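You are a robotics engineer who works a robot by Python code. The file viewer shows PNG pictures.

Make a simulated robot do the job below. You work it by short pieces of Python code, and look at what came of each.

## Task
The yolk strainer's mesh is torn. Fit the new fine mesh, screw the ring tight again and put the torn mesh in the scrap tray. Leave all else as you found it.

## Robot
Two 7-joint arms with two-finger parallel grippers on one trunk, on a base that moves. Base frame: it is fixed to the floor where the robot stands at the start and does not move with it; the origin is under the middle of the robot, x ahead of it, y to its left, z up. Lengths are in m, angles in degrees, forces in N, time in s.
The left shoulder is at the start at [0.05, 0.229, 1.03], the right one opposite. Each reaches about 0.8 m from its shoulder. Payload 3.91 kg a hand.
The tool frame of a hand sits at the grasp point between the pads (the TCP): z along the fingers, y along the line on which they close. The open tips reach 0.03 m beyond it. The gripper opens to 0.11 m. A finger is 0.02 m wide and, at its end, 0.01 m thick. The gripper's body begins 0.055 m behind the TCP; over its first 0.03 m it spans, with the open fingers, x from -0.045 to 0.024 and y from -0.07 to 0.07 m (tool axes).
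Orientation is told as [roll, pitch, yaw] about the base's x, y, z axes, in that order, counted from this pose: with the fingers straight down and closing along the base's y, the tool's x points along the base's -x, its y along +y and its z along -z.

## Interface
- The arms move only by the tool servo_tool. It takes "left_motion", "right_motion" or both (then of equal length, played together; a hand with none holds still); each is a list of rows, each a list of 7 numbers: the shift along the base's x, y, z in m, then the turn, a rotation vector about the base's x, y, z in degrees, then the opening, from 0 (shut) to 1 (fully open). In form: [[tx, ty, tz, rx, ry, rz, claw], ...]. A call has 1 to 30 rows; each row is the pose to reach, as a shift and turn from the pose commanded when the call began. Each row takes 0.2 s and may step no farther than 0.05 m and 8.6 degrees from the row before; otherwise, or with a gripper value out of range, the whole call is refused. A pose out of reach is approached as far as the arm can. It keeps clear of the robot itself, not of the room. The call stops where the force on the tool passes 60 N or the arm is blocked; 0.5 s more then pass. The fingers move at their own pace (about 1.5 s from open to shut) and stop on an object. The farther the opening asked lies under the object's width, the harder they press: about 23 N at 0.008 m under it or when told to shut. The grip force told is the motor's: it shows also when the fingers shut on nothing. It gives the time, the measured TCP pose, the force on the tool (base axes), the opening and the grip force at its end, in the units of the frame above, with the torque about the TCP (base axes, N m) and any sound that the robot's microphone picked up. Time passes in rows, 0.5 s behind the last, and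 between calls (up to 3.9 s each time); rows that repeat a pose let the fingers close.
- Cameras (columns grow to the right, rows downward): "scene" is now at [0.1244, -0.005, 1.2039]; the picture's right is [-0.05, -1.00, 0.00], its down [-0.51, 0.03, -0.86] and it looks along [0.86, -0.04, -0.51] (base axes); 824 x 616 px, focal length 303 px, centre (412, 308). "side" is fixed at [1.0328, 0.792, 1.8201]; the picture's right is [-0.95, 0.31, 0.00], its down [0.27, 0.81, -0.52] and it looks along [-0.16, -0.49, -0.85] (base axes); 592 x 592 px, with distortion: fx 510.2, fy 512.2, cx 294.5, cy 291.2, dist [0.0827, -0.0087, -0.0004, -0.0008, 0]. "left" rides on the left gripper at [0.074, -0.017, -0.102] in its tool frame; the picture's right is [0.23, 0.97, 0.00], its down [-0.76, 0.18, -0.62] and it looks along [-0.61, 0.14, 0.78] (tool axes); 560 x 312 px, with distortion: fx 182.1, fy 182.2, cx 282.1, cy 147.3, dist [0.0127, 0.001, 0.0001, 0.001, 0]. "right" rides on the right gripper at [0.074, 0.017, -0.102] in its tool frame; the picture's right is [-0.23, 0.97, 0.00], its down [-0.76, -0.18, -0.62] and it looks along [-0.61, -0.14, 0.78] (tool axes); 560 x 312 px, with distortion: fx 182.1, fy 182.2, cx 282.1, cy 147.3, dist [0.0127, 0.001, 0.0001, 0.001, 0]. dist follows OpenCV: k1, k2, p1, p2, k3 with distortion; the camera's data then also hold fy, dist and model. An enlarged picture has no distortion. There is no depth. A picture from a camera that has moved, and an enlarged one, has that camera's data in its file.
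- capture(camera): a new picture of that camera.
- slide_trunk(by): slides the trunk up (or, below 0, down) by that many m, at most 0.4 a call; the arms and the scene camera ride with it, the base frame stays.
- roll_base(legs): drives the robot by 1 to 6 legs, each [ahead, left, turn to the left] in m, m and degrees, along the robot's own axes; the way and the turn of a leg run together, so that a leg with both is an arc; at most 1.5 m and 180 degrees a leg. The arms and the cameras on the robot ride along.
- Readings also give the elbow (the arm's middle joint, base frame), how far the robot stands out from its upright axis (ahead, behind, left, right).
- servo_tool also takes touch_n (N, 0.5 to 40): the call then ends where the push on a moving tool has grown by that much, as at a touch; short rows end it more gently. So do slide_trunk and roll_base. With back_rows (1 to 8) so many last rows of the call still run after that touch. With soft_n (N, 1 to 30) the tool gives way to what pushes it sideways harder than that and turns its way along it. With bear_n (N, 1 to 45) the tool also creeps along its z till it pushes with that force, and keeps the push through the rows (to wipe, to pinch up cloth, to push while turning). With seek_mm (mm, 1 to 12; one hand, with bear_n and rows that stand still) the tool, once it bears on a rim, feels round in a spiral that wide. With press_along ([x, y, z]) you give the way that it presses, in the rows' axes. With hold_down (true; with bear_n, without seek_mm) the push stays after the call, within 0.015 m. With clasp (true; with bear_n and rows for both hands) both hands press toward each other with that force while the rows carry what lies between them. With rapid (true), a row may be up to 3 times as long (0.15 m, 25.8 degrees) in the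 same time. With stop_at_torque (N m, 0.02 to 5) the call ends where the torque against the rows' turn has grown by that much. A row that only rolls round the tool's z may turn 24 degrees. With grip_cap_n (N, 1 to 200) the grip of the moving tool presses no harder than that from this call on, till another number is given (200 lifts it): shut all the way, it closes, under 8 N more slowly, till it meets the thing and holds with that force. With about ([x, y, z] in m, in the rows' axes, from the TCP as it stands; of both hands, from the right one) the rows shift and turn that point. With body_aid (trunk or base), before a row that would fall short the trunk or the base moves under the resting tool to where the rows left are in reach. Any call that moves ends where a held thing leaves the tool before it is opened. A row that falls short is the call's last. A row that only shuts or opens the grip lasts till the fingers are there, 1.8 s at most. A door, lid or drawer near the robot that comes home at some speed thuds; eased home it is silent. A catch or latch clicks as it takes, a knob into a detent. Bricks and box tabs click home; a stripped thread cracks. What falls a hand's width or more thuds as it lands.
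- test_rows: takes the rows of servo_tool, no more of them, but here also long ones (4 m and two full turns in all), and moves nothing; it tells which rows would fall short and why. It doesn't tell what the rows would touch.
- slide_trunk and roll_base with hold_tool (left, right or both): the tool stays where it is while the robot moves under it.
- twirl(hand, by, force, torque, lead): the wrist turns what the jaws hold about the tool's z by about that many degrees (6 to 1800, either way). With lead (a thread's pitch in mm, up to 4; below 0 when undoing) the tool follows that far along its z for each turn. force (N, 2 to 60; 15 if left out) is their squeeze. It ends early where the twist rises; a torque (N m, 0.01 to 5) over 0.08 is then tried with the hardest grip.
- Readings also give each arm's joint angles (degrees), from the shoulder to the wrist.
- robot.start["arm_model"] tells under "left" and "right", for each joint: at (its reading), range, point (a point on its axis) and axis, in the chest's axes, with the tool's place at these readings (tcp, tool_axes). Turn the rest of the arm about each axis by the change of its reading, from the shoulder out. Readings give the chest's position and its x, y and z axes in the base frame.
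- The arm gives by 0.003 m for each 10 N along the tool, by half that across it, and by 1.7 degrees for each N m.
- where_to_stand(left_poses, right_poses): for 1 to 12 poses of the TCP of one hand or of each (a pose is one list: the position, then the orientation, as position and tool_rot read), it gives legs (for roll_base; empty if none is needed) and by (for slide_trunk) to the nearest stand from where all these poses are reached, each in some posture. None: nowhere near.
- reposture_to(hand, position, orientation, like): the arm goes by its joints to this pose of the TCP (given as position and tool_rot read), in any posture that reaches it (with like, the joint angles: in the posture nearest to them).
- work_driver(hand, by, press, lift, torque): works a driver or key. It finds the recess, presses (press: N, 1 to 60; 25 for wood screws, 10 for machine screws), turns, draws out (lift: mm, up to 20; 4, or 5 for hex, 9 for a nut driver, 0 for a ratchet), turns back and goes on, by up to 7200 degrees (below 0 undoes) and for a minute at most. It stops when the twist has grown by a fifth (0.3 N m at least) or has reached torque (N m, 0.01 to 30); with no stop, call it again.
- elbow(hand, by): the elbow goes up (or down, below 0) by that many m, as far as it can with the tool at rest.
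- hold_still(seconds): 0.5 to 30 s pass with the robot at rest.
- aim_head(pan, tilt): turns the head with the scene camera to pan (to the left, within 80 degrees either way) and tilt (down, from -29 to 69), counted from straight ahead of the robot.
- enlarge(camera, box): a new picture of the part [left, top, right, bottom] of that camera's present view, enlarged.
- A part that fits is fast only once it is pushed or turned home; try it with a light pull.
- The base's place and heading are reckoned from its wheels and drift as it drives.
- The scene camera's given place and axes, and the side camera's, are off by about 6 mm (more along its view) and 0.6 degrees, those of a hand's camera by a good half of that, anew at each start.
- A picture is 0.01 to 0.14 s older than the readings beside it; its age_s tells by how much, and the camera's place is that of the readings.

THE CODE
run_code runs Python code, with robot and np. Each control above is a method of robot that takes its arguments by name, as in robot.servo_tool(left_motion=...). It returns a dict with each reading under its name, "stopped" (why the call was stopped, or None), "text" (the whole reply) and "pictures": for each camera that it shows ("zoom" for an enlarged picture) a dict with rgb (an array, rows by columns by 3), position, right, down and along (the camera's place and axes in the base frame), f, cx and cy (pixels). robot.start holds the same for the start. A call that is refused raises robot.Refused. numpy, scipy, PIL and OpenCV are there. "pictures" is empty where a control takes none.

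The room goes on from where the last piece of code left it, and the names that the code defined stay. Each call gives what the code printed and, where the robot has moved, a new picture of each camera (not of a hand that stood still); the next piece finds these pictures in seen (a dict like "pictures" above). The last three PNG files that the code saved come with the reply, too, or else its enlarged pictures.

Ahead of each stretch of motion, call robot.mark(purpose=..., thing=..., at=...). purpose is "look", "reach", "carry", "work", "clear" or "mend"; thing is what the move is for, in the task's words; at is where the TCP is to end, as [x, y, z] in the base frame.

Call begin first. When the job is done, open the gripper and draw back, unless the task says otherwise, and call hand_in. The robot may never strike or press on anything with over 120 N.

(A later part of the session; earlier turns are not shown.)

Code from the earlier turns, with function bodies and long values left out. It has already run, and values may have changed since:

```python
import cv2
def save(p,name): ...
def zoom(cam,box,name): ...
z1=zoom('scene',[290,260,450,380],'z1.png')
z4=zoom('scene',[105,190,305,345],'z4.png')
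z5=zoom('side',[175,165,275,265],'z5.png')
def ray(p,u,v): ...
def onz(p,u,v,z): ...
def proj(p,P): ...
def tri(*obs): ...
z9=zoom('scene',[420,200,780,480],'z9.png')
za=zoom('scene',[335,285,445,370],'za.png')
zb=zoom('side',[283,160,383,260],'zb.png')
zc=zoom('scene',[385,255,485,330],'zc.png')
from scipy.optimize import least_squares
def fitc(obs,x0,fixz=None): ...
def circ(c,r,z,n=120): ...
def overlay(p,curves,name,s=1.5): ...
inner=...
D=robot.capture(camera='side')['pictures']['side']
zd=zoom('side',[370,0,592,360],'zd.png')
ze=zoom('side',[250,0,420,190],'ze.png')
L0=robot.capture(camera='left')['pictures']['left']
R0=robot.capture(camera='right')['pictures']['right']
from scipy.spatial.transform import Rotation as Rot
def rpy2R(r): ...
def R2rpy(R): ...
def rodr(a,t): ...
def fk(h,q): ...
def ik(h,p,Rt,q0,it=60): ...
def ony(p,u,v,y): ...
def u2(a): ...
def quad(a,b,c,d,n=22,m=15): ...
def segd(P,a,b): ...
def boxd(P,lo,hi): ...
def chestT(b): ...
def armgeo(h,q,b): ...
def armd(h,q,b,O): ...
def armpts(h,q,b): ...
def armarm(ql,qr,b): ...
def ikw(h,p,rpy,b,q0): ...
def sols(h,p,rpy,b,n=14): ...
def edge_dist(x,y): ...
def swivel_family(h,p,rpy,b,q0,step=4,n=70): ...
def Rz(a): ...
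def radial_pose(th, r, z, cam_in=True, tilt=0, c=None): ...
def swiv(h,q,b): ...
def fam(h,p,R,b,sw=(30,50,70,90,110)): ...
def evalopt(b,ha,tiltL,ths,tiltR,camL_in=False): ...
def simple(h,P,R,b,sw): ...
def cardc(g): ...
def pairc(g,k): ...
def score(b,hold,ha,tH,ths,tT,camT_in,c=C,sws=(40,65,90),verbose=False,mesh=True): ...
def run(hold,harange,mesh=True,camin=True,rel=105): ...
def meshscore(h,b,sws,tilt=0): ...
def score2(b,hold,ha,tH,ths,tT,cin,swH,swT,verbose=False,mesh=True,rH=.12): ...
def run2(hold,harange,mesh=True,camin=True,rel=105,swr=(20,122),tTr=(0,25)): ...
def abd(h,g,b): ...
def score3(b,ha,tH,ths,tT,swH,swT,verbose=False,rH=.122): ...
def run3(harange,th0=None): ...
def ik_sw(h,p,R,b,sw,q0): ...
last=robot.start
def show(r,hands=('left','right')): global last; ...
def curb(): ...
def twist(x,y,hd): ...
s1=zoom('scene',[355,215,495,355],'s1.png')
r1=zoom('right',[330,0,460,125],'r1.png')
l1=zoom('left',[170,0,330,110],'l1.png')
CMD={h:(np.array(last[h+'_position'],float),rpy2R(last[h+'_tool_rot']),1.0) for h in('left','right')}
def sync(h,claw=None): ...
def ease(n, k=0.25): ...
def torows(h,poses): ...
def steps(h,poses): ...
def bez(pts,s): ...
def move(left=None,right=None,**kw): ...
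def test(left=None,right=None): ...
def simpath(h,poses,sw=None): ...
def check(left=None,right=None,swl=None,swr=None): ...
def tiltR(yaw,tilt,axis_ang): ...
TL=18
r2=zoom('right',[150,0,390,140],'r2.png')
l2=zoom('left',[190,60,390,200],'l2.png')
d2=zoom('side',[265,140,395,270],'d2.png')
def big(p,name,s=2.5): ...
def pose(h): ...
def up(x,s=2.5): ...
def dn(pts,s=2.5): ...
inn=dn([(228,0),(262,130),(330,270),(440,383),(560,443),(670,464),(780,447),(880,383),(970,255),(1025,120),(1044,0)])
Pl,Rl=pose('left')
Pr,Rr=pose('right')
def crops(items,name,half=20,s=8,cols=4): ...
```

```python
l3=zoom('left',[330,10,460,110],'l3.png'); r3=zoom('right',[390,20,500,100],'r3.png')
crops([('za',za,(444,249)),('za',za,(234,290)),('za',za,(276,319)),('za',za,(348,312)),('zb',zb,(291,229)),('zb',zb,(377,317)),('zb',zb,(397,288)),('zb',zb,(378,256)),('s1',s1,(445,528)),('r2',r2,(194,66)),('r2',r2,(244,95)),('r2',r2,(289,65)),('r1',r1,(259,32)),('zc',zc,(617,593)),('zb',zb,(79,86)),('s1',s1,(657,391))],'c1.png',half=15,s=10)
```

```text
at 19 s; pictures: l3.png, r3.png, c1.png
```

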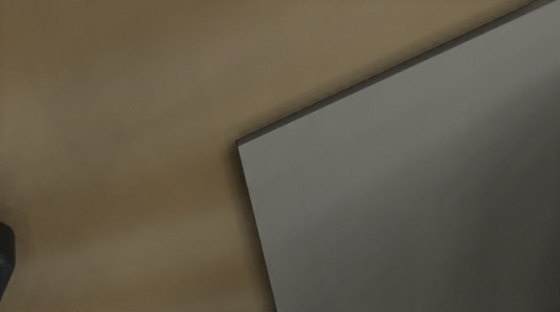

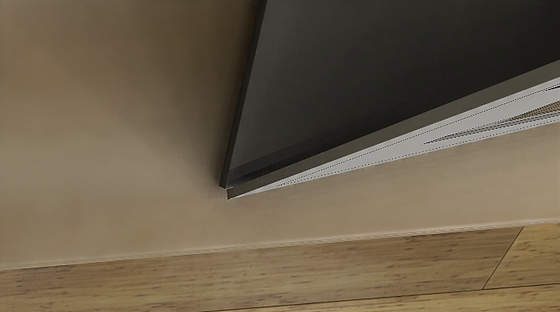

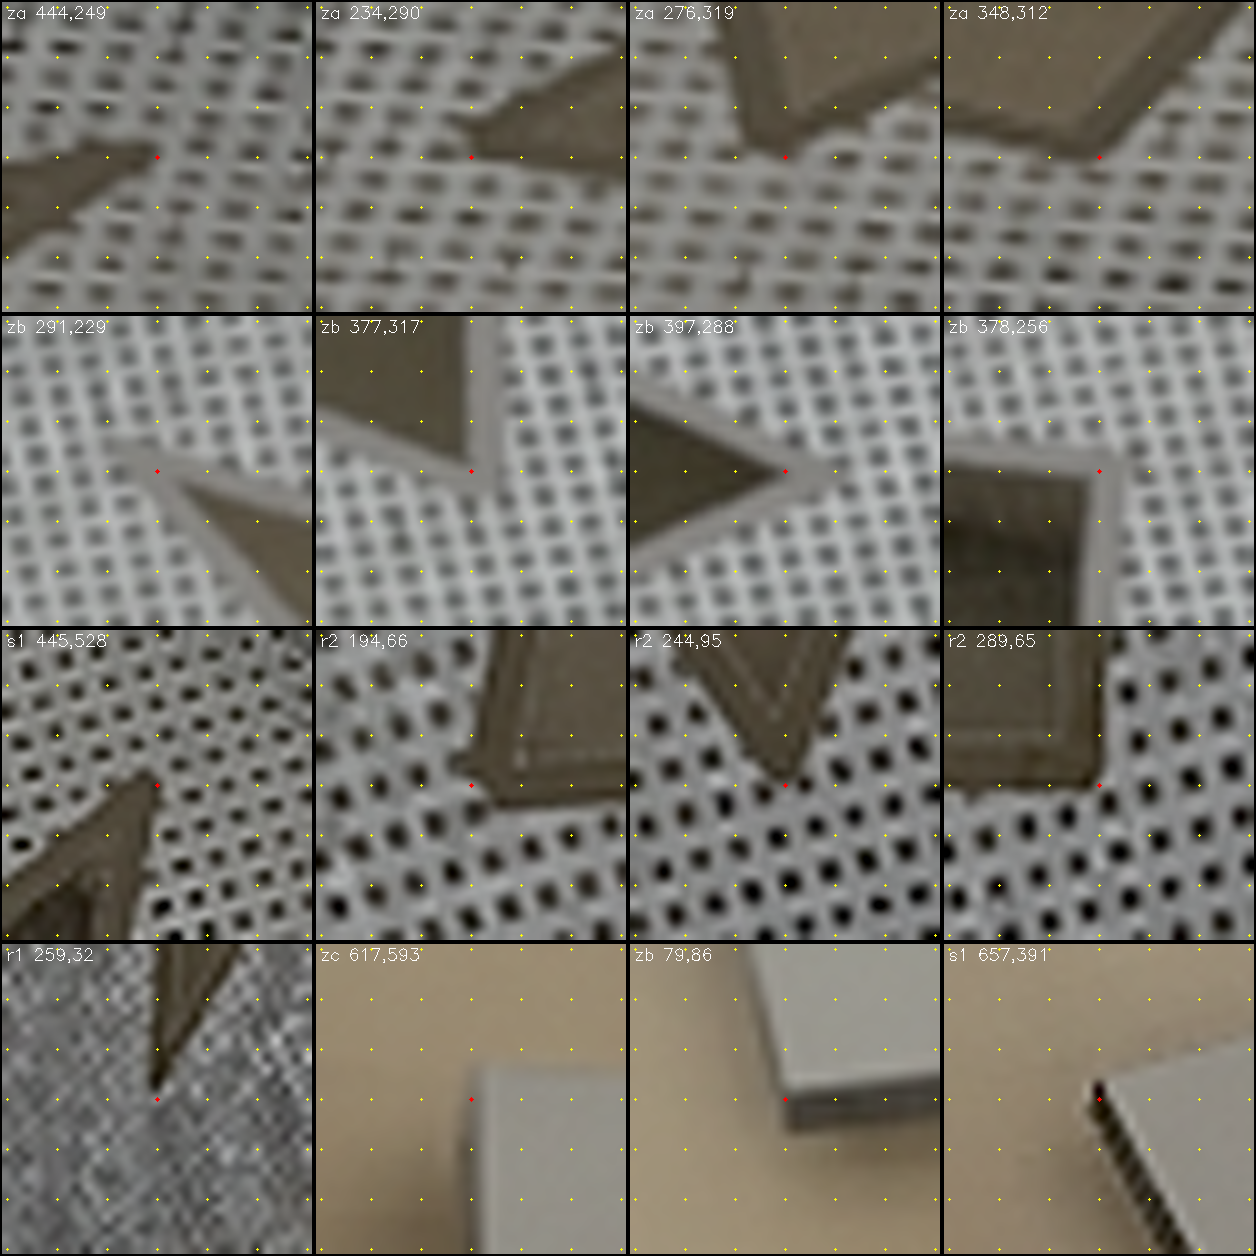

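```python
from scipy.ndimage import map_coordinates, gaussian_filter
def edgepts(p,c,r,z,angs,win=6,chan='gray',sign=1,minstep=6,sig=.8):
    im=p['rgb'].astype(float)
    g=im.mean(2) if chan=='gray' else im[...,0] if chan=='red' else im[...,1]-.5*(im[...,0]+im[...,2]) if chan=='green' else chan(im)
    g=gaussian_filter(g,sig);H,W=g.shape;out=[]
    for a in angs:
        q=proj(p,[np.r_[c[:2]+r*u2(a+d),z] for d in(0,.5)]+[np.r_[c[:2]+(r+.001)*u2(a),z]]);t=q[1]-q[0];nn=np.array([t[1],-t[0]]);nn/=np.linalg.norm(nn)
        if nn@(q[2]-q[0])<0: nn=-nn
        s=np.arange(-win,win+.01,.25);P=q[0]+s[:,None]*nn
        if P[:,0].min()<1 or P[:,1].min()<1 or P[:,0].max()>W-2 or P[:,1].max()>H-2: continue
        d=np.gradient(map_coordinates(g,[P[:,1],P[:,0]],order=1),.25)*sign;k=d.argmax()
        if d[k]>minstep and 0<k<len(s)-1: out.append(tuple(P[k]))
    return out
def refine(p,pts,z,angs,**kw):
    x,_=fitc([(p,pts)],[*onz(p,*np.mean(pts,0),z)[:2],.05,0],fixz=z);E=edgepts(p,x,x[2],z,angs,**kw)
    for k in range(2):
        x,_=fitc([(p,E)],x,fixz=z);d=np.array([np.linalg.norm(onz(p,*q,z)[:2]-x[:2])-x[2] for q in E]);E=[q for q,dd in zip(E,d) if abs(dd)<max(2*d.std(),2e-4)]
    print(len(E),fitc([(p,E)],x,fixz=z));return E
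ringE={'za':refine(za,inner[0][1],.8617,range(0,360,10),chan='red',win=4,minstep=3),'zb':refine(zb,inner[1][1],.8617,range(0,360,10),chan='red',win=4),
 's1':refine(s1,[(277,580),(300,510),(395,465),(490,505),(526,570)],.8617,range(-100,60,6),chan='red',win=4),'r2':refine(r2,inn,.8617,range(70,270,6),chan='red',win=4,minstep=3)}
PICS={'za':(za,'scene',0),'zb':(zb,'side',0),'zc':(zc,'scene',0),'z5':(z5,'side',0),'z4':(z4,'scene',0),'z9':(z9,'scene',0),'zd':(zd,'side',0),'d2':(d2,'side',0),'s1':(s1,'scene',1),'r1':(r1,'right',1),'l1':(l1,'left',1),'r2':(r2,'right',1),'l2':(l2,'left',1),'l3':(l3,'left',1),'r3':(r3,'right',1),'R0':(R0,'right',0),'L0':(L0,'left',0),'z1':(z1,'scene',0),'ze':(ze,'side',0)}
def corr(p,e):
    M=np.array([p['right'],p['down'],p['along']],float).T;U,_,Vt=np.linalg.svd(M);M=U@Vt
    M2=M@Rot.from_rotvec(e[3:6]).as_matrix();q=dict(p);q['position']=np.array(p['position'])+M@e[:3];q['right'],q['down'],q['along']=M2.T;return q
def drift(p,d):
    Rd=Rot.from_rotvec([0,0,d[2]]).as_matrix();o=np.array([.65,.03,0]);q=dict(p);q['position']=Rd@(np.array(p['position'])-o)+o+[d[0],d[1],0]
    for k in('right','down','along'): q[k]=Rd@np.array(p[k])
    return q
PT={'A':[('za',444.5,248.5),('zb',286,226),('s1',445,526.5),('r1',259,31.5)],'B':[('za',232.5,288.5),('zb',379,319.5),('r2',194,68)],'Cc':[('za',274,319.5),('zb',402.5,288.5),('r2',244,95.5)],'D':[('za',347,313),('zb',380.5,254.5),('r2',289,65.5)],
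 'cb':[('zc',617.5,590),('zb',79,85),('s1',657.5,389),('l1',83,35),('l3',238,146)],
 'green':[('zc',292,222),('z5',284,280),('s1',331,141),('l1',301.5,219.5)],
 'cardbl':[('z9',112,409),('zb',486,31),('r3',228,198)]}
TP={0:{'left':(np.array([0.5002,0.2209,1.04]),rpy2R([.1,0,.1]),.1099),'right':(np.array([0.3739,-0.1818,1.0347]),rpy2R([-.1,0,0]),.1098)},
    1:{'left':(np.array([0.8735,0.0443,1.2606]),rpy2R([0,-.1,-41.9]),.1099),'right':(np.array([0.5118,-0.171,1.2555]),rpy2R([0,0,-41.9]),.1098)},
    2:{h:(*pose(h),last[h+'_finger_gap']) for h in('left','right')}}
# pic, pose set, hand, x sign, y sign, u, v
FT=[('z4',0,'left',1,1,333.5,424),('z4',0,'left',-1,1,365.5,397.5),('z4',0,'left',1,-1,676.5,417),('z9',0,'right',-1,-1,435.5,304),('z9',0,'right',1,-1,460,328),('z9',0,'right',1,1,230.5,335),
 ('r1',1,'right',1,1,180,243),('l1',1,'left',1,-1,166,270.5),('r2',2,'right',1,-1,239,264.3),('r2',2,'right',1,1,363.5,238),('l2',2,'left',1,-1,197.3,99.5),('l2',2,'left',1,1,333,128.3),('l2',2,'left',-1,1,317,170),
 ('R0',0,'right',1,-1,211.7,126.7),('R0',0,'right',1,1,353.7,97.7),('R0',0,'right',-1,-1,221.5,143.5),('L0',0,'left',1,-1,209.7,95.5),('L0',0,'left',1,1,349.7,125.5),('L0',0,'left',-1,1,341,141),('zd',0,'right',-1,-1,282.5,97),('zd',0,'left',-1,-1,326,298.3)]
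names=list(PT);CI={'scene':0,'side':6,'left':12,'right':18}
def getp(n,x):
    p,c,f=PICS[n];q=corr(p,x[CI[c]:CI[c]+6]);return drift(q,x[24:27]) if f==0 else q
def res(x,verbose=False):
    Pp={n:getp(n,x) for n in PICS};out=[];go,w,tz=x[27:30];cx,cy,cr,cz=x[30:34]
    for c,i in CI.items():
        st,sr=(.004,.006) if c in('scene','side') else (.0022,.0035)
        out+=list(x[i:i+3]/(st*np.array([1,1,1.5])))+list(x[i+3:i+6]/sr)
    out+=[x[24]/.02,x[25]/.02,x[26]/.02,(go-.001)/.001,(w-.01)/.001,(tz-.03)/.001]
    for k,n in enumerate(names):
        X=x[34+3*k:37+3*k]
        for pn,u,v in PT[n]:
            p=Pp[pn];dist=np.linalg.norm(X-p['position']);sg=np.hypot(1.,(.0015 if n=='green' else .0006)*p['f']/dist);d=(proj(p,X)[0]-[u,v])/sg;out+=list(d)
            if verbose: print(n,pn,d.round(1),end='; ')
    zs=[x[36+3*k] for k in range(4)];out+=list((np.array(zs)-np.mean(zs))/.0002)
    out.append((x[36+3*5]-x[36+3*4]-.011)/.002)
    for pn,E in ringE.items():
        out+=[(np.linalg.norm(onz(Pp[pn],u,v,cz)[:2]-[cx,cy])-cr)/.001 for u,v in E]
    for pn,k,h,sx,sy,u,v in FT:
        P,R,g=TP[k][h];X=P+R@[sx*w,sy*(g/2+go),tz];p,c,f=PICS[pn];p=corr(p,x[CI[c]:CI[c]+6])
        sg=np.hypot(.7,.0006*p['f']/np.linalg.norm(X-p['position']));d=(proj(p,X)[0]-[u,v])/sg;out+=list(d)
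        if verbose: print(pn,h,d.round(1),end='; ')
    return np.array(out)
x0=np.r_[np.zeros(24),-.012,0,0,.001,.01,.03,.648,.036,.053,.863,np.concatenate([tri(*[(PICS[a][0],u,v) for a,u,v in PT[n] if PICS[a][2]==0])[0]+[-.012,0,0] for n in names])]
sol=least_squares(res,x0,loss='soft_l1',x_scale=.001);X=sol.x;res(X,True);print()
cov=np.sqrt(np.diag(np.linalg.inv(sol.jac.T@sol.jac)))
for c,i in CI.items(): print(c,(X[i:i+3]*1000).round(1),np.degrees(X[i+3:i+6]).round(2))
print('drift',X[24:27],'finger',X[27:30],'ring',X[30:34],cov[30:34])
for k,n in enumerate(names): print(n,X[34+3*k:37+3*k])
```

```text
32 (array([0.6617, 0.0365, 0.0543, 0.    ]), 0.0001878460911755646)
36 (array([0.6609, 0.0349, 0.0526, 0.    ]), 0.00013663811444382891)
26 (array([0.6476, 0.0345, 0.0535, 0.    ]), 8.956723829584937e-05)
31 (array([0.6437, 0.0384, 0.0569, 0.    ]), 8.164157313637094e-05)
A za [ 0.1 -0.2]; A zb [-0.2  0.1]; A s1 [0.1 0.1]; A r1 [-0.1 -0.3]; B za [-0.2 -0.1]; B zb [0.  0.4]; B r2 [ 0.5 -0.2]; Cc za [-0.2 -0.4]; Cc zb [0.2 0.1]; Cc r2 [ 0.3 -0.1]; D za [ 0.  -0.1]; D zb [-0.  0.]; D r2 [0. 0.]; cb zc [0.5 0.1]; cb zb [-0.7 -0.1]; cb s1 [ 0.1 -0. ]; cb l1 [-0.3 -0.6]; cb l3 [-0.6 -0. ]; green zc [-0.2 -0. ]; green z5 [0.5 0. ]; green s1 [-0.2  0.3]; green l1 [-0.3  1.4]; cardbl z9 [ 0.6 -0.3]; cardbl zb [ 0.9 -0.6]; cardbl r3 [-0.6 -0.6]; z4 left [-0.  -0.1]; z4 left [0.2 0.2]; z4 left [-0.   0.4]; z9 right [0.1 0.3]; z9 right [-0.  -0.1]; z9 right [-0.3 -0.2]; r1 right [1.5 3.4]; l1 left [-0.5  2. ]; r2 right [ 0.5 -1. ]; r2 right [ 0.6 -0.9]; l2 left [ 0.6 -0.8]; l2 left [-0.  -0.8]; l2 left [-0.2 -0.5]; R0 right [-0.9  1.8]; R0 right [-2.3  1.2]; R0 right [-0.8  2.9]; L0 left [2.2 0.2]; L0 left [ 1.  -0.3]; L0 left [-0.   2.1]; zd right [-0.8  0.7]; zd left [0.1 2.2];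 
scene [-1.1  1.   0.1] [ 0.01  0.06 -0.33]
side [ 2.5  2.2 -4.3] [0.37 0.39 0.16]
left [ 2.4 -1.4  1.5] [ 0.11 -0.32 -0.11]
right [ 0.9 -3.1  3.9] [ 0.2  -0.13 -0.14]
drift [-0.0048  0.0008  0.0084] finger [0.0009 0.0095 0.0298] ring [0.6439 0.0367 0.053  0.8684] [0.0004 0.0003 0.0002 0.0012]
A [0.6611 0.0052 0.8549]
B [0.642  0.0654 0.8549]
Cc [0.6264 0.0525 0.8549]
D [0.6286 0.0322 0.8549]
cb [ 0.7033 -0.1471  0.8033]
green [ 0.9246 -0.0675  0.8141]
cardbl [ 0.5121 -0.1194  0.8062]
at 19 s; pictures: none, as the robot has not moved
```

```python
def cam(p,c): 
    q=corr(p,X[CI[c]:CI[c]+6]); return drift(q,X[24:27]) if c=='side' else q
def cam0(p,c): return drift(corr(p,X[CI[c]:CI[c]+6]),X[24:27])
C=X[30:32].copy();ZR=X[33]
Rn=robot.capture(camera='right')['pictures']['right']
o,d=ray(r2,239,264.3);print('raw pred',proj(Rn,o+d*.15));o,d=ray(r2,363.5,238);print(proj(Rn,o+d*.15))
o,d=ray(r1,180,243);Ra=np.array([r1['right'],r1['down'],r1['along']]);Rb_=np.array([Rn['right'],Rn['down'],Rn['along']]);print(proj(Rn,Rn['position']+Rb_.T@(Ra@d)*.15))
def polar(P): v=np.array(P)[:2]-C;return round(np.linalg.norm(v),4),round(np.degrees(np.arctan2(v[1],v[0])),1),round(P[2],4)
r2c=cam(r2,'right');l2c=cam(l2,'left');zac=cam0(za,'scene');zbc=cam0(zb,'side');s1c=cam(s1,'scene')
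print('lug end',polar(tri((r2c,*dn([(783,606)])[0]),(zbc,545,228),(zac,264,428))[0]))
print('lug pts',[polar(onz(r2c,*q,ZR-.002)) for q in dn([(783,607),(759,503),(726,512),(790,497),(752,606),(813,598)])])
print('ring outer',[polar(onz(r2c,*q,ZR-.002)) for q in dn([(160,0),(300,300),(640,516),(1000,345),(1120,0)])])
H=tri((l2c,*dn([(746,186)])[0]),(s1c,531,367),(zac,725,193),(zbc,61,157));print('handle end',H,polar(H[0]))
print([polar(onz(l2c,*q,H[0][2]-.002)) for q in dn([(680,172),(807,197),(603,436),(703,450)])])
print('handle end bottom',[polar(tri((l2c,*dn([(797,125)])[0]),(zac,743,247))[0])])
overlay(r2c,[circ(C,.053,ZR),circ(C,.0635,ZR-.002),circ(C,.051,.855)],'o1.png',2.5)
overlay(zac,[circ(C,.053,ZR),circ(C,.0635,ZR-.002),circ(C,.0635,ZR-.024),circ(C,.06,.801)],'o2.png')
crops([('Rn',Rn,(250,120)),('Rn',Rn,(307,108))],'c1.png',cols=2)
```

```text
raw pred [[251.8067 118.9087]]
[[307.2369 107.1635]]
[[353.9444  97.8334]]
lug end (0.0823, 171.1, 0.8663)
lug pts [(0.0823, 170.7, 0.8664), (0.0623, 171.2, 0.8664), (0.0627, 165.7, 0.8664), (0.0628, 176.1, 0.8664), (0.081, 166.8, 0.8664), (0.0821, 174.7, 0.8664)]
ring outer [(0.0631, 60.4, 0.8664), (0.0616, 94.5, 0.8664), (0.0629, 152.1, 0.8664), (0.0637, -146.4, 0.8664), (0.0634, -106.7, 0.8664)]
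handle end (array([ 0.7318, -0.0851,  0.8281]), [0.0004936873534316744, 0.0007545403555246257, 0.0008263212522762595, 0.00022123524639013612]) (0.1502, -54.2, 0.8281)
[(0.1493, -50.4, 0.8261), (0.15, -58.1, 0.8261), (0.0795, -46.8, 0.8261), (0.0812, -61.9, 0.8261)]
handle end bottom [(0.152, -57.3, 0.8116)]
at 19 s; pictures: o1.png, o2.png, c1.png
```

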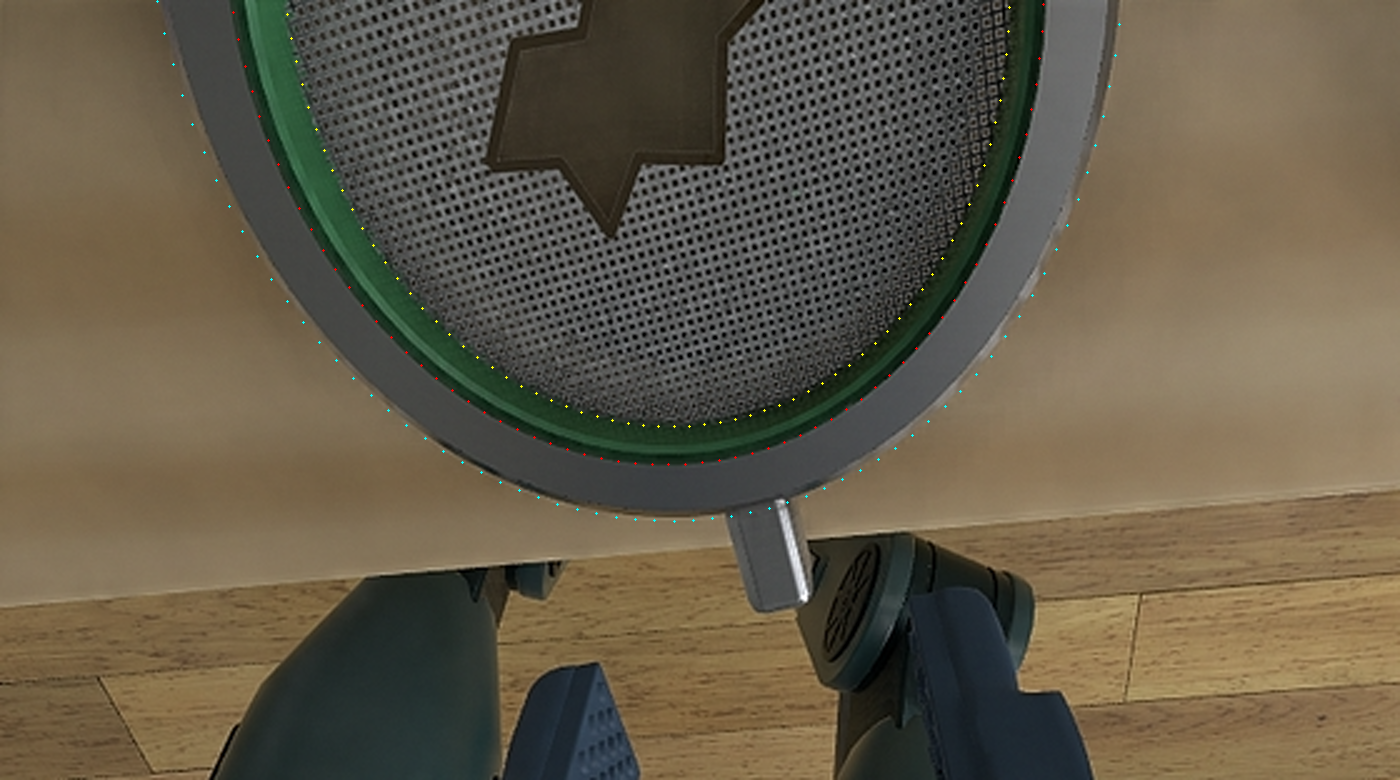

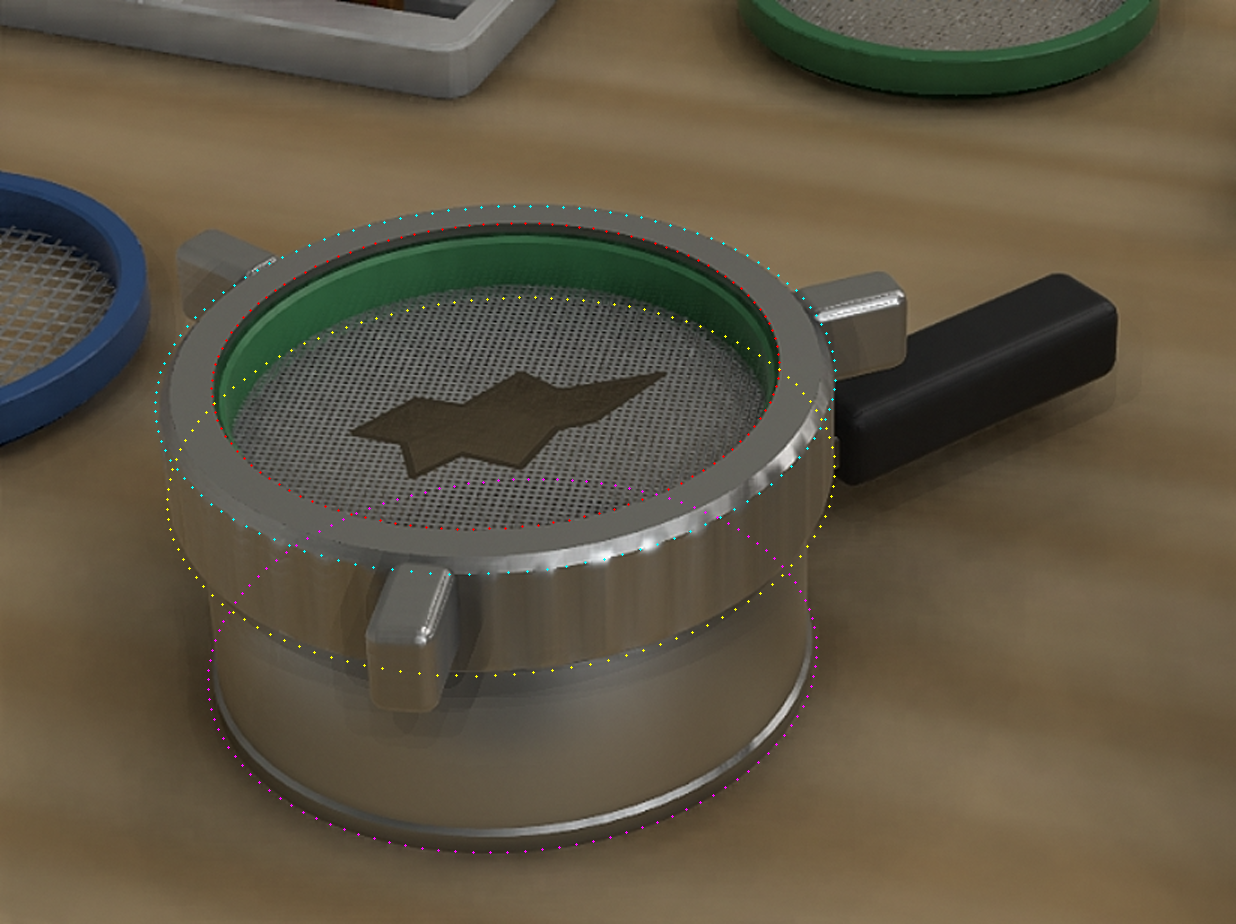

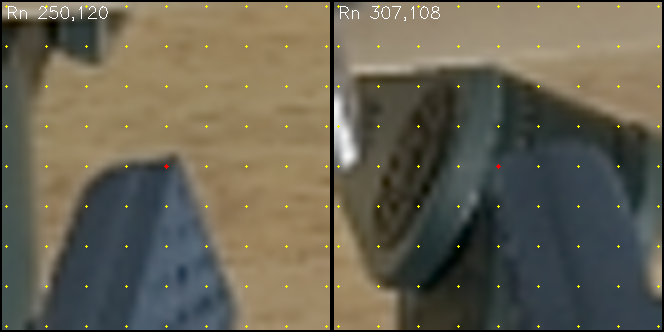

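```python
HA=-54.2;RL_=.075;ZL=.853
def slerp(Ra,Rb,s): return Rot.from_rotvec(Rot.from_matrix(Rb@Ra.T).as_rotvec()*s).as_matrix()@Ra
def seg(h,p,R,c,n,via=(),k=.3,start=None):
    p0,R0_,c0=CMD[h] if start is None else start
    return [(bez([p0,*via,p],s),slerp(R0_,R,s),c0+(c-c0)*s) for s in ease(n,k)]
pL,RL=radial_pose(HA,.122,.816,False,TL);pR,RR=radial_pose(170.8,RL_,ZL,True,0)
Lp=seg('left',pL,RL,.36,8,via=[pL-RL[:,2]*.03])+[(pL,RL,0)]
Rp=seg('right',pR,RR,.30,8,via=[pR+[0,0,.04]])+[(pR,RR,0)]
check(Lp,Rp)
robot.mark(purpose='reach',thing='strainer handle and ring lug',at=pR.tolist())
r=move(Lp,Rp)
```

```text
L steps [0.009 0.089] card [0.04 0.04 0.04 0.04 0.04] err 0.0 [  69.    4. -100.   54.   90.  -83. -142.]
R steps [0.013 0.143] card [0.11 0.11 0.11 0.1  0.1 ] err 0.0 [  76.    8. -113.  111. -113.   73.   76.]
arms [0.043 0.044 0.047 0.048 0.048]
t 21.6 stopped: None | base [0.352, 0.2118, -41.7] chest [0.3546, 0.2156, 1.2465]
  left [0.7189, -0.0683, 0.838] [-0.3, -17.9, 125.9] F [1.1, 0.8, 0.8] T [-0.01, -0.03, -0.02] gap 0.0218 22.8 q [68.1, 4.6, -98.4, 54.5, 88.9, -83.4, -141.2] sw 89
  right [0.5687, 0.049, 0.8741] [0.0, 0.1, 170.8] F [1.0, 0.8, -1.3] T [-0.02, 0.01, 0.02] gap 0.0116 23.0 q [74.9, 8.3, -112.7, 110.8, -113.9, 73.2, 76.4] sw 92
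  >> left joints allow a turn about the tool's z of: [30.0, -310.0] | right joints allow a turn about the tool's z of: [140.0, -260.0] | stops so far: 1
at 22 s; pictures: scene, right, left, side
```

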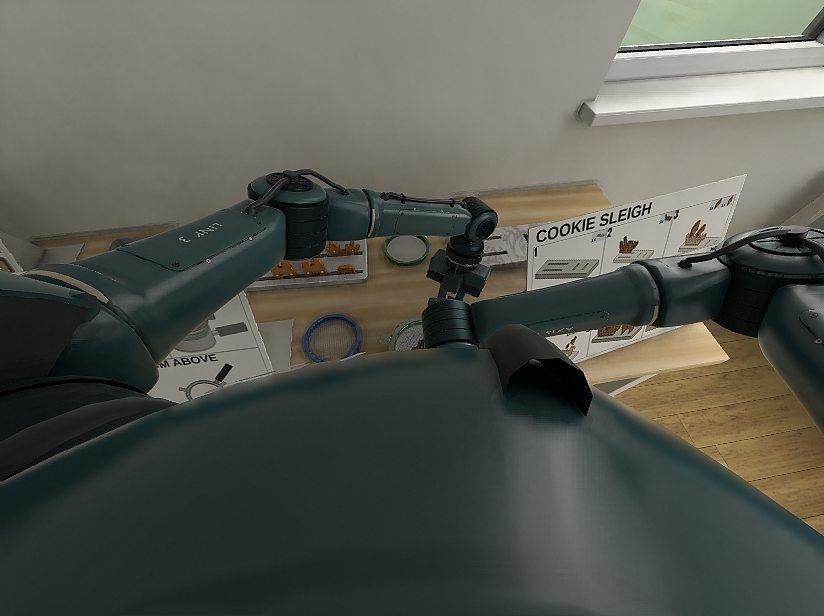

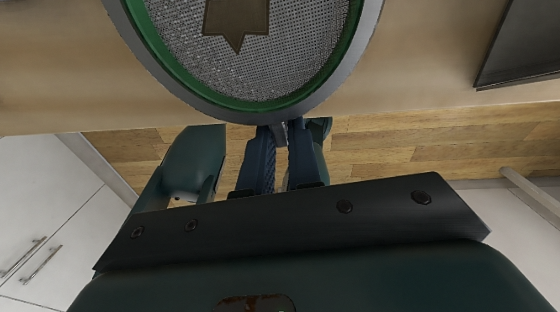

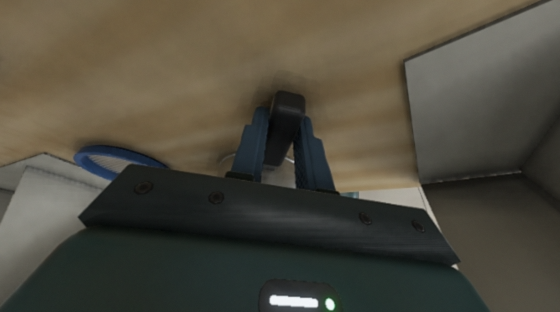

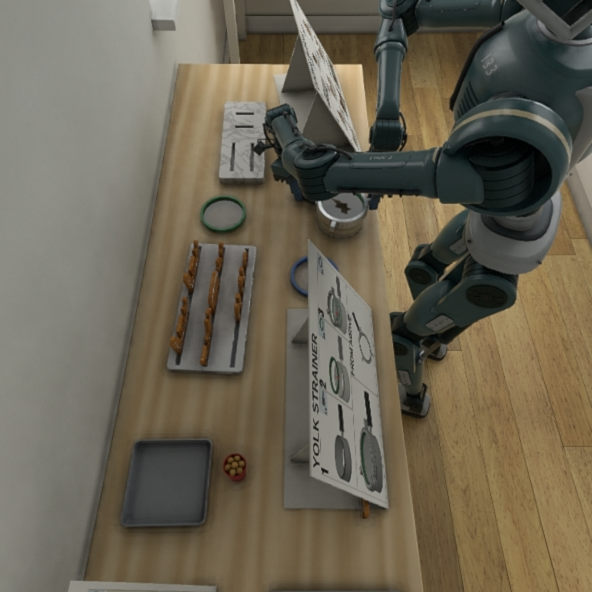

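```python
def ringfit(verbose=True,z=None,th=None):
    p=cam(robot.enlarge(camera='right',box=[90,0,400,150])['pictures']['zoom'],'right');z=ZR if z is None else z
    P,R=pose('right');th=np.degrees(np.arctan2(-R[1,0],-R[0,0])) if th is None else th
    angs=np.arange(th-95,th+80,4);c=P[:2]-RL_*u2(th)
    E=edgepts(p,c,.053,z,angs,win=9,chan=lambda im:im[...,0]+im[...,2]-im[...,1],minstep=3)
    def f(x): return [np.linalg.norm(onz(p,u,v,x[2])[:2]-x[:2])-.053 for u,v in E]
    s=least_squares(f,[*c,z],loss='soft_l1',f_scale=.0002)
    if verbose: print('ring',s.x,len(E),'rms',np.median(np.abs(s.fun)).round(5))
    return s.x,p
xr,p=ringfit();overlay(p,[circ(xr,.053,xr[2])],'o1.png',2)
D1=seen['side']
df=np.abs(D1['rgb'].astype(float)-D['rgb']).mean(2);print('card region diff',df[5:100,285:345].mean(),'ref',df[440:520,130:210].mean())
def arc(th0,th1,z0,z1,n,c=0,k=.25,r=None):
    return [(*radial_pose(th0+(th1-th0)*s,RL_ if r is None else r,z0+(z1-z0)*s,True,0),c) for s in ease(n,k)]
A=arc(170.8,186,ZL,ZL+.0001,8)
robot.mark(purpose='work',thing='ring',at=A[-1][0].tolist())
r=move(right=A+[A[-1]]*2)
xr,p=ringfit()
```

```text
ring [0.6437 0.0369 0.8686] 44 rms 8e-05
card region diff 4.1360233918128655 ref 2.0478645833333333
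t 23.7 stopped: None | base [0.352, 0.2118, -41.7] chest [0.3547, 0.2156, 1.2465]
  left [0.7215, -0.0697, 0.8375] [0.0, -17.5, 127.1] F [5.8, -4.1, 0.5] T [-0.18, 0.05, 0.62] gap 0.022 23.0 q [68.0, 4.9, -98.0, 54.3, 88.9, -82.8, -140.4] sw 88
  right [0.5655, 0.0311, 0.8741] [-0.3, -0.2, -174.6] F [-5.2, 5.8, -0.1] T [0.13, 0.03, -0.46] gap 0.013 23.3 q [77.3, 10.8, -114.5, 111.7, -112.4, 70.5, 60.1] sw 95
   left_mean force [5.2, -4.3, 0.36]
   right_mean force [-5.52, 5.17, 0.14]
  >> right joints allow a turn about the tool's z of: [150.0, -240.0] | stops so far: 1
ring [0.6376 0.0397 0.8656] 34 rms 0.0007
at 24 s; pictures: scene, right, side, o1.png
```

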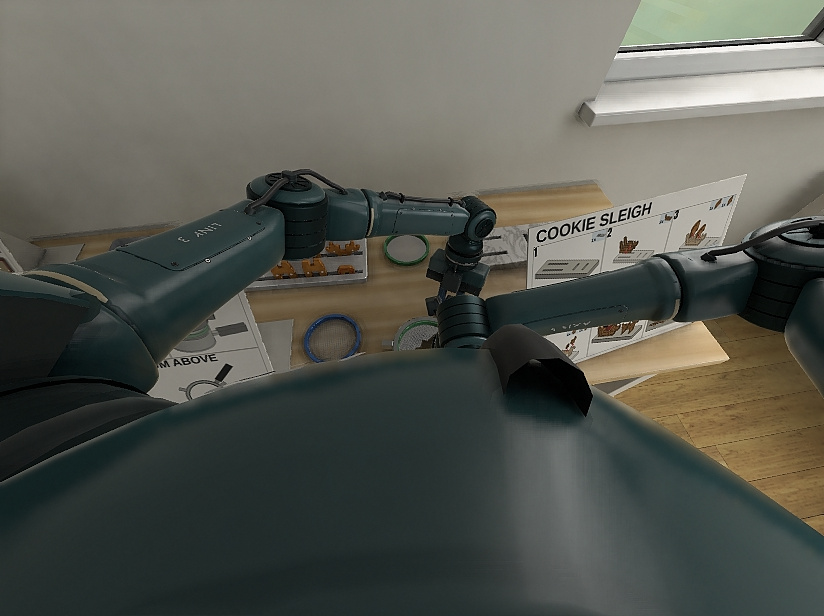

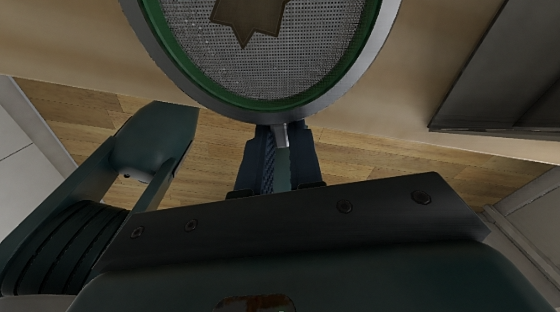

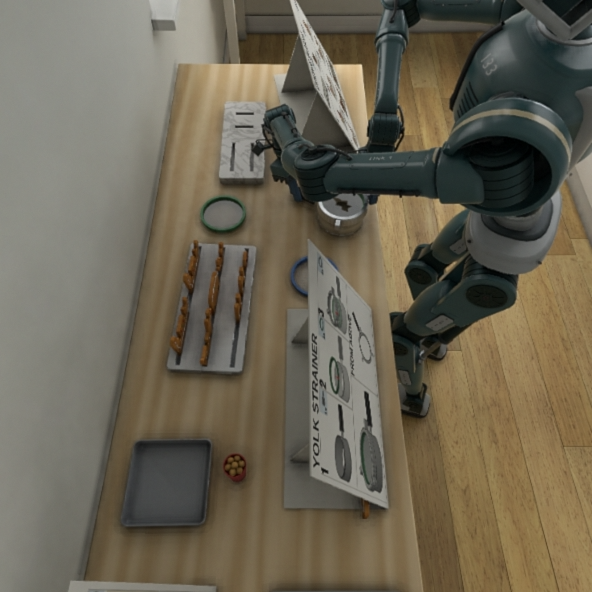

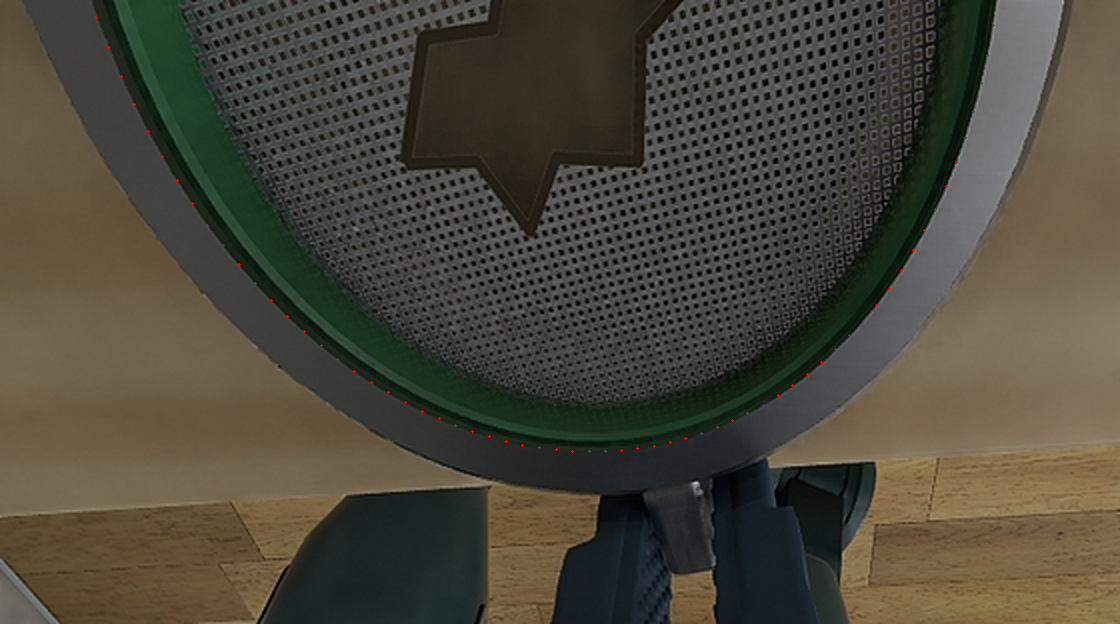

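```python
ze2=robot.enlarge(camera='side',box=[250,0,420,190])['pictures']['zoom']
save(np.hstack([ze['rgb'],ze2['rgb']]),'c1.png')
ra=robot.enlarge(camera='right',box=[230,100,340,170])['pictures']['zoom'];la=robot.enlarge(camera='left',box=[210,80,360,180])['pictures']['zoom']
save(cv2.resize(np.vstack([np.hstack([ra['rgb'],la['rgb']])]),None,fx=1.3,fy=1.3),'c2.png')
d3=robot.enlarge(camera='side',box=[283,160,383,260])['pictures']['zoom'];save(np.hstack([zb['rgb'],d3['rgb']]),'c3.png')
```

```text
at 24 s; pictures: c1.png, c2.png, c3.png
```

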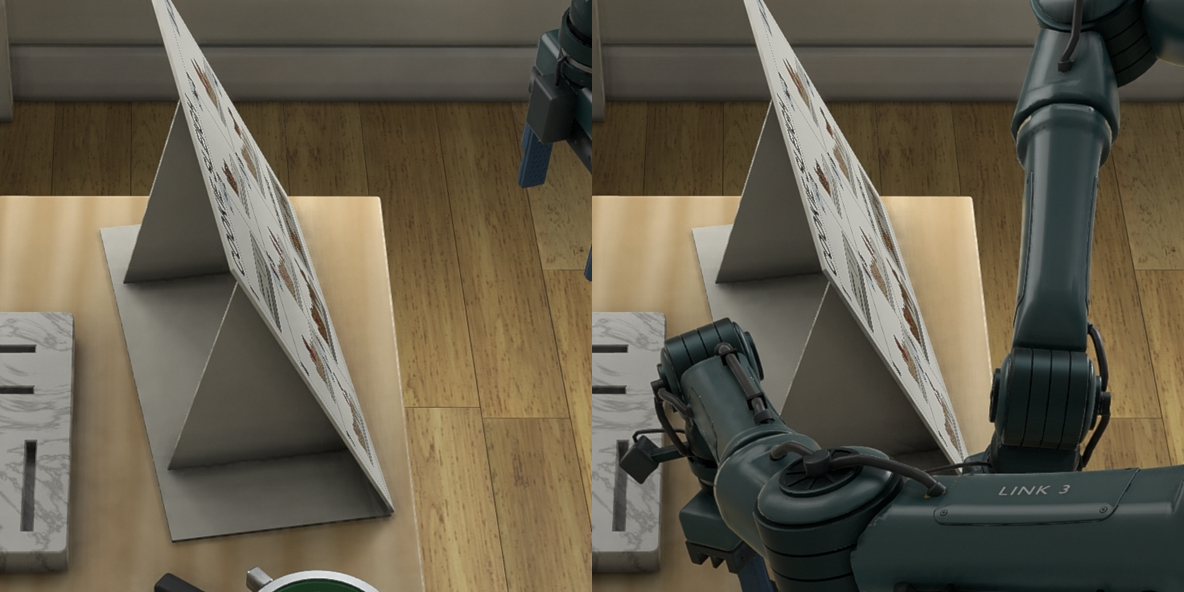

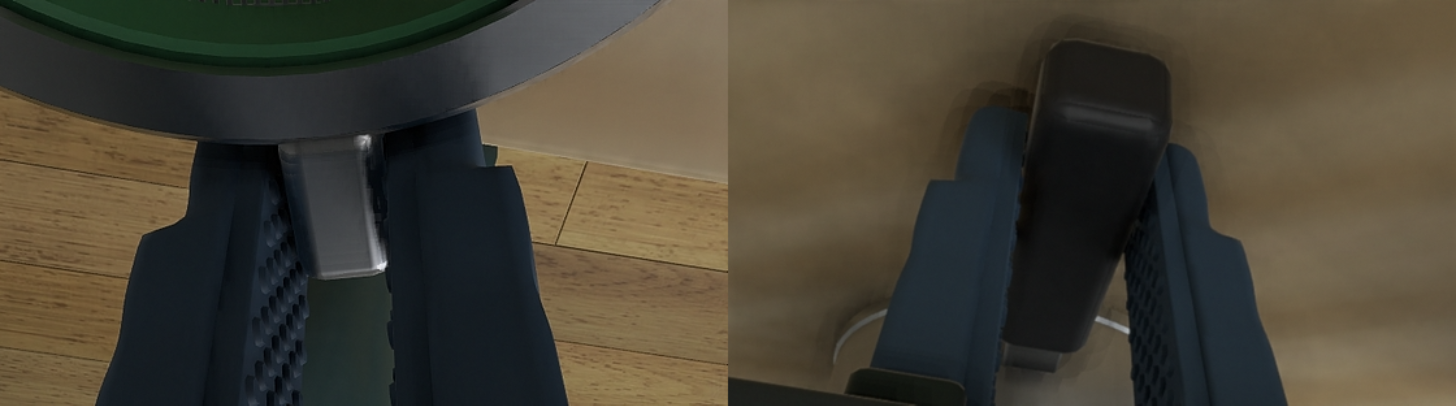

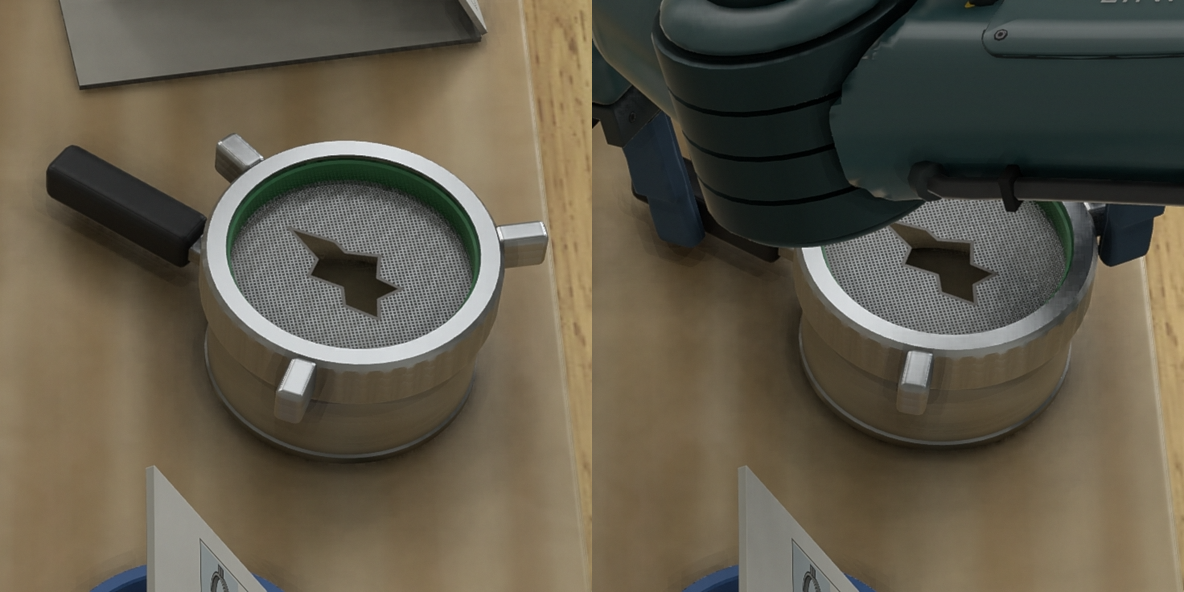

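```python
def torq(r,c=None):
    c=C if c is None else c;o=[]
    for h in('left','right'):
        F=np.array(r.get(h+'_mean force',r[h+'_wrist_force']));P=np.array(r[h+'_position'])[:2]-c
        o.append(round(P[0]*F[1]-P[1]*F[0]+r[h+'_ft_torque'][2],2))
    print('  torque about the ring axis (L,R)',o);return o
A=arc(186,203,ZL+.0001,ZL+.0002,6)
robot.mark(purpose='work',thing='ring',at=A[-1][0].tolist())
r=move(right=A);torq(r)
xr,p=ringfit();overlay(p,[circ(xr,.053,xr[2])],'o1.png',1.5)
d4=robot.enlarge(camera='side',box=[283,160,383,260])['pictures']['zoom'];save(np.hstack([zb['rgb'],d4['rgb']]),'c3.png')
```

```text
t 25.8 stopped: None | base [0.352, 0.2118, -41.7] chest [0.3547, 0.2155, 1.2465]
  left [0.7193, -0.069, 0.839] [-0.1, -17.8, 125.8] F [1.2, 1.7, 0.9] T [-0.11, 0.11, -0.09] gap 0.0217 22.9 q [68.1, 4.7, -98.3, 54.7, 88.9, -83.3, -141.2] sw 89
  right [0.5729, 0.0078, 0.874] [-0.1, 0.0, -157.4] F [-0.5, -1.0, 0.3] T [0.07, -0.01, -0.15] gap 0.0114 22.8 q [80.1, 12.5, -116.1, 110.1, -109.9, 67.6, 39.2] sw 99
  >> right joints allow a turn about the tool's z of: [180.0, -220.0] | stops so far: 1
  torque about the ring axis (L,R) [0.17, -0.09]
ring [0.6454 0.0368 0.87  ] 44 rms 7e-05
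at 26 s; pictures: scene, right, side, o1.png, c3.png
```

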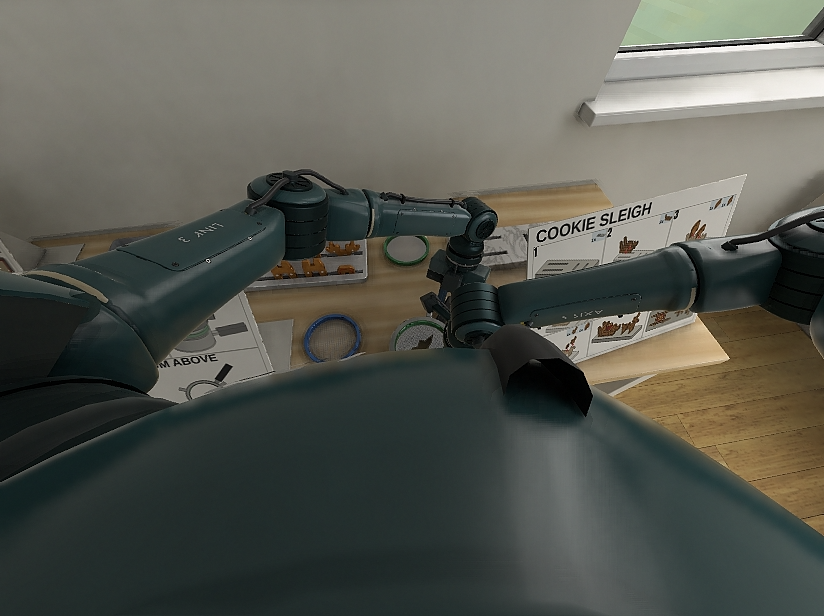

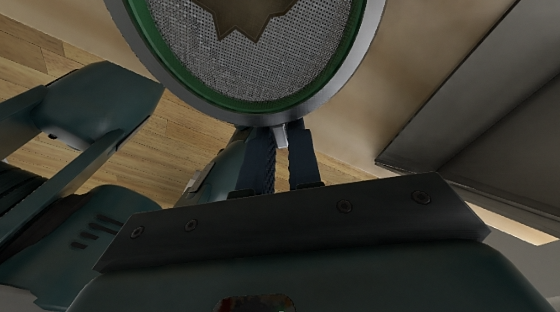

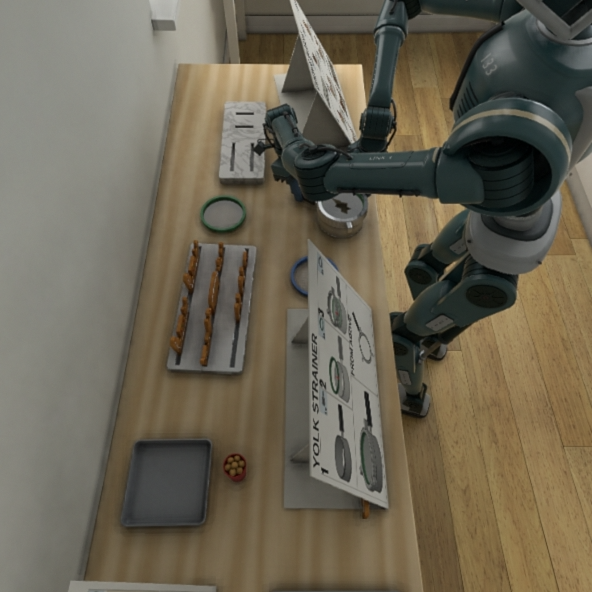

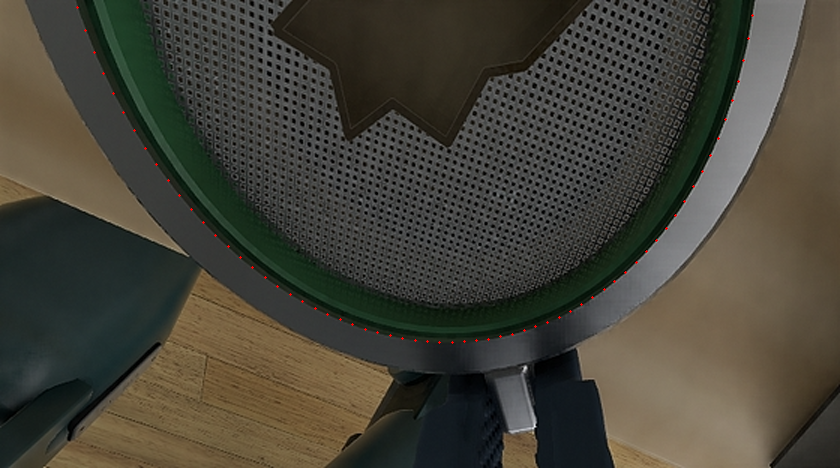

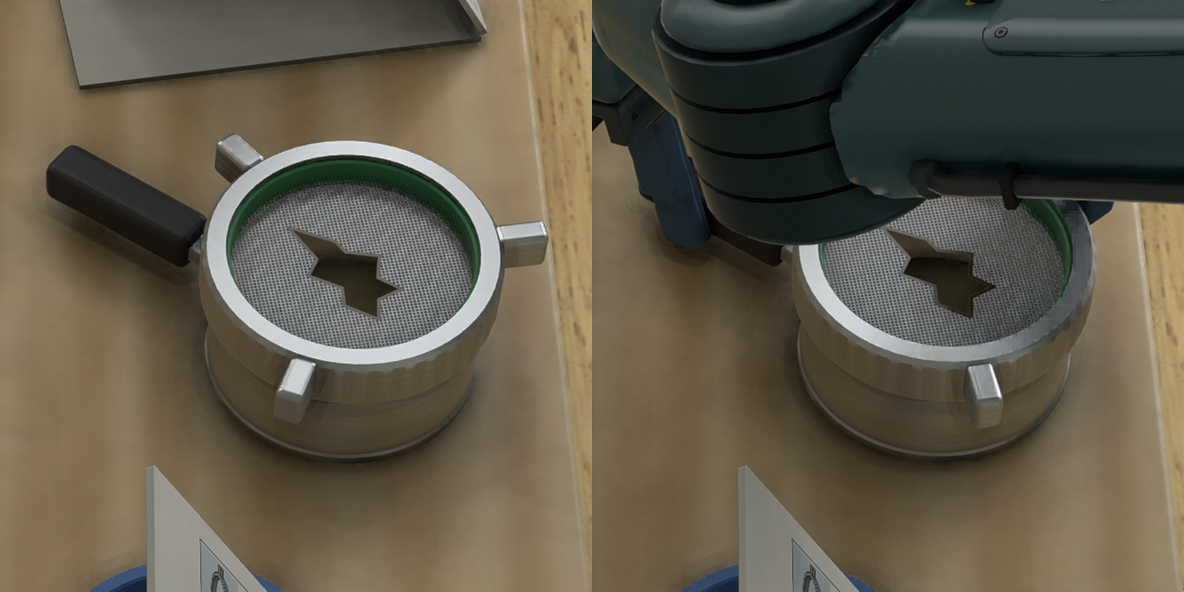

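```python
C=np.array([.6445,.0368])
A=arc(203,226,ZL+.0002,ZL+.0005,5)
def swing(th0,th1,z0,z1,op=.31,lift=.03,n=20):
    out=[];e=ease(n-2,.2)
    ths=np.r_[th0,th0+(th1-th0)*e,th1];hs=np.r_[.55,.95,np.ones(n-5),.92,.45,0]
    for i,(th,hh) in enumerate(zip(ths,hs)):
        s=(th-th0)/(th1-th0)
        out.append((*radial_pose(th,RL_,z0+(z1-z0)*s+lift*hh,True,0),op))
    return out
S_=swing(226,106,ZL+.0005,ZL+.0005)
print([(round(np.degrees(np.arctan2(*(p[:2]-C)[::-1])),1),round(p[2]-.03,3)) for p,R,c in S_])
P_=A+[(A[-1][0],A[-1][1],.31)]+S_
check(None,P_);test(None,P_)
```

```text
[(-134.0, 0.862), (-135.2, 0.874), (-138.6, 0.876), (-144.4, 0.876), (-152.3, 0.876), (-160.7, 0.876), (-169.0, 0.876), (-177.3, 0.876), (174.3, 0.876), (166.0, 0.876), (157.7, 0.876), (149.3, 0.876), (141.0, 0.876), (132.7, 0.876), (124.3, 0.876), (116.4, 0.876), (110.6, 0.876), (107.2, 0.873), (106.0, 0.859), (106.0, 0.845)]
R steps [0.016 8.333] card [0.06 0.04 0.04 0.04 0.04 0.06 0.09 0.1  0.12 0.13 0.13 0.13 0.12] err 0.0 [  80.   -9. -116.   96. -104.   68.  142.]
arms [0.041 0.037 0.024 0.025 0.023 0.025 0.028 0.033 0.037 0.042 0.046 0.03  0.029]
every row is in reach
at 26 s; pictures: scene, side
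```

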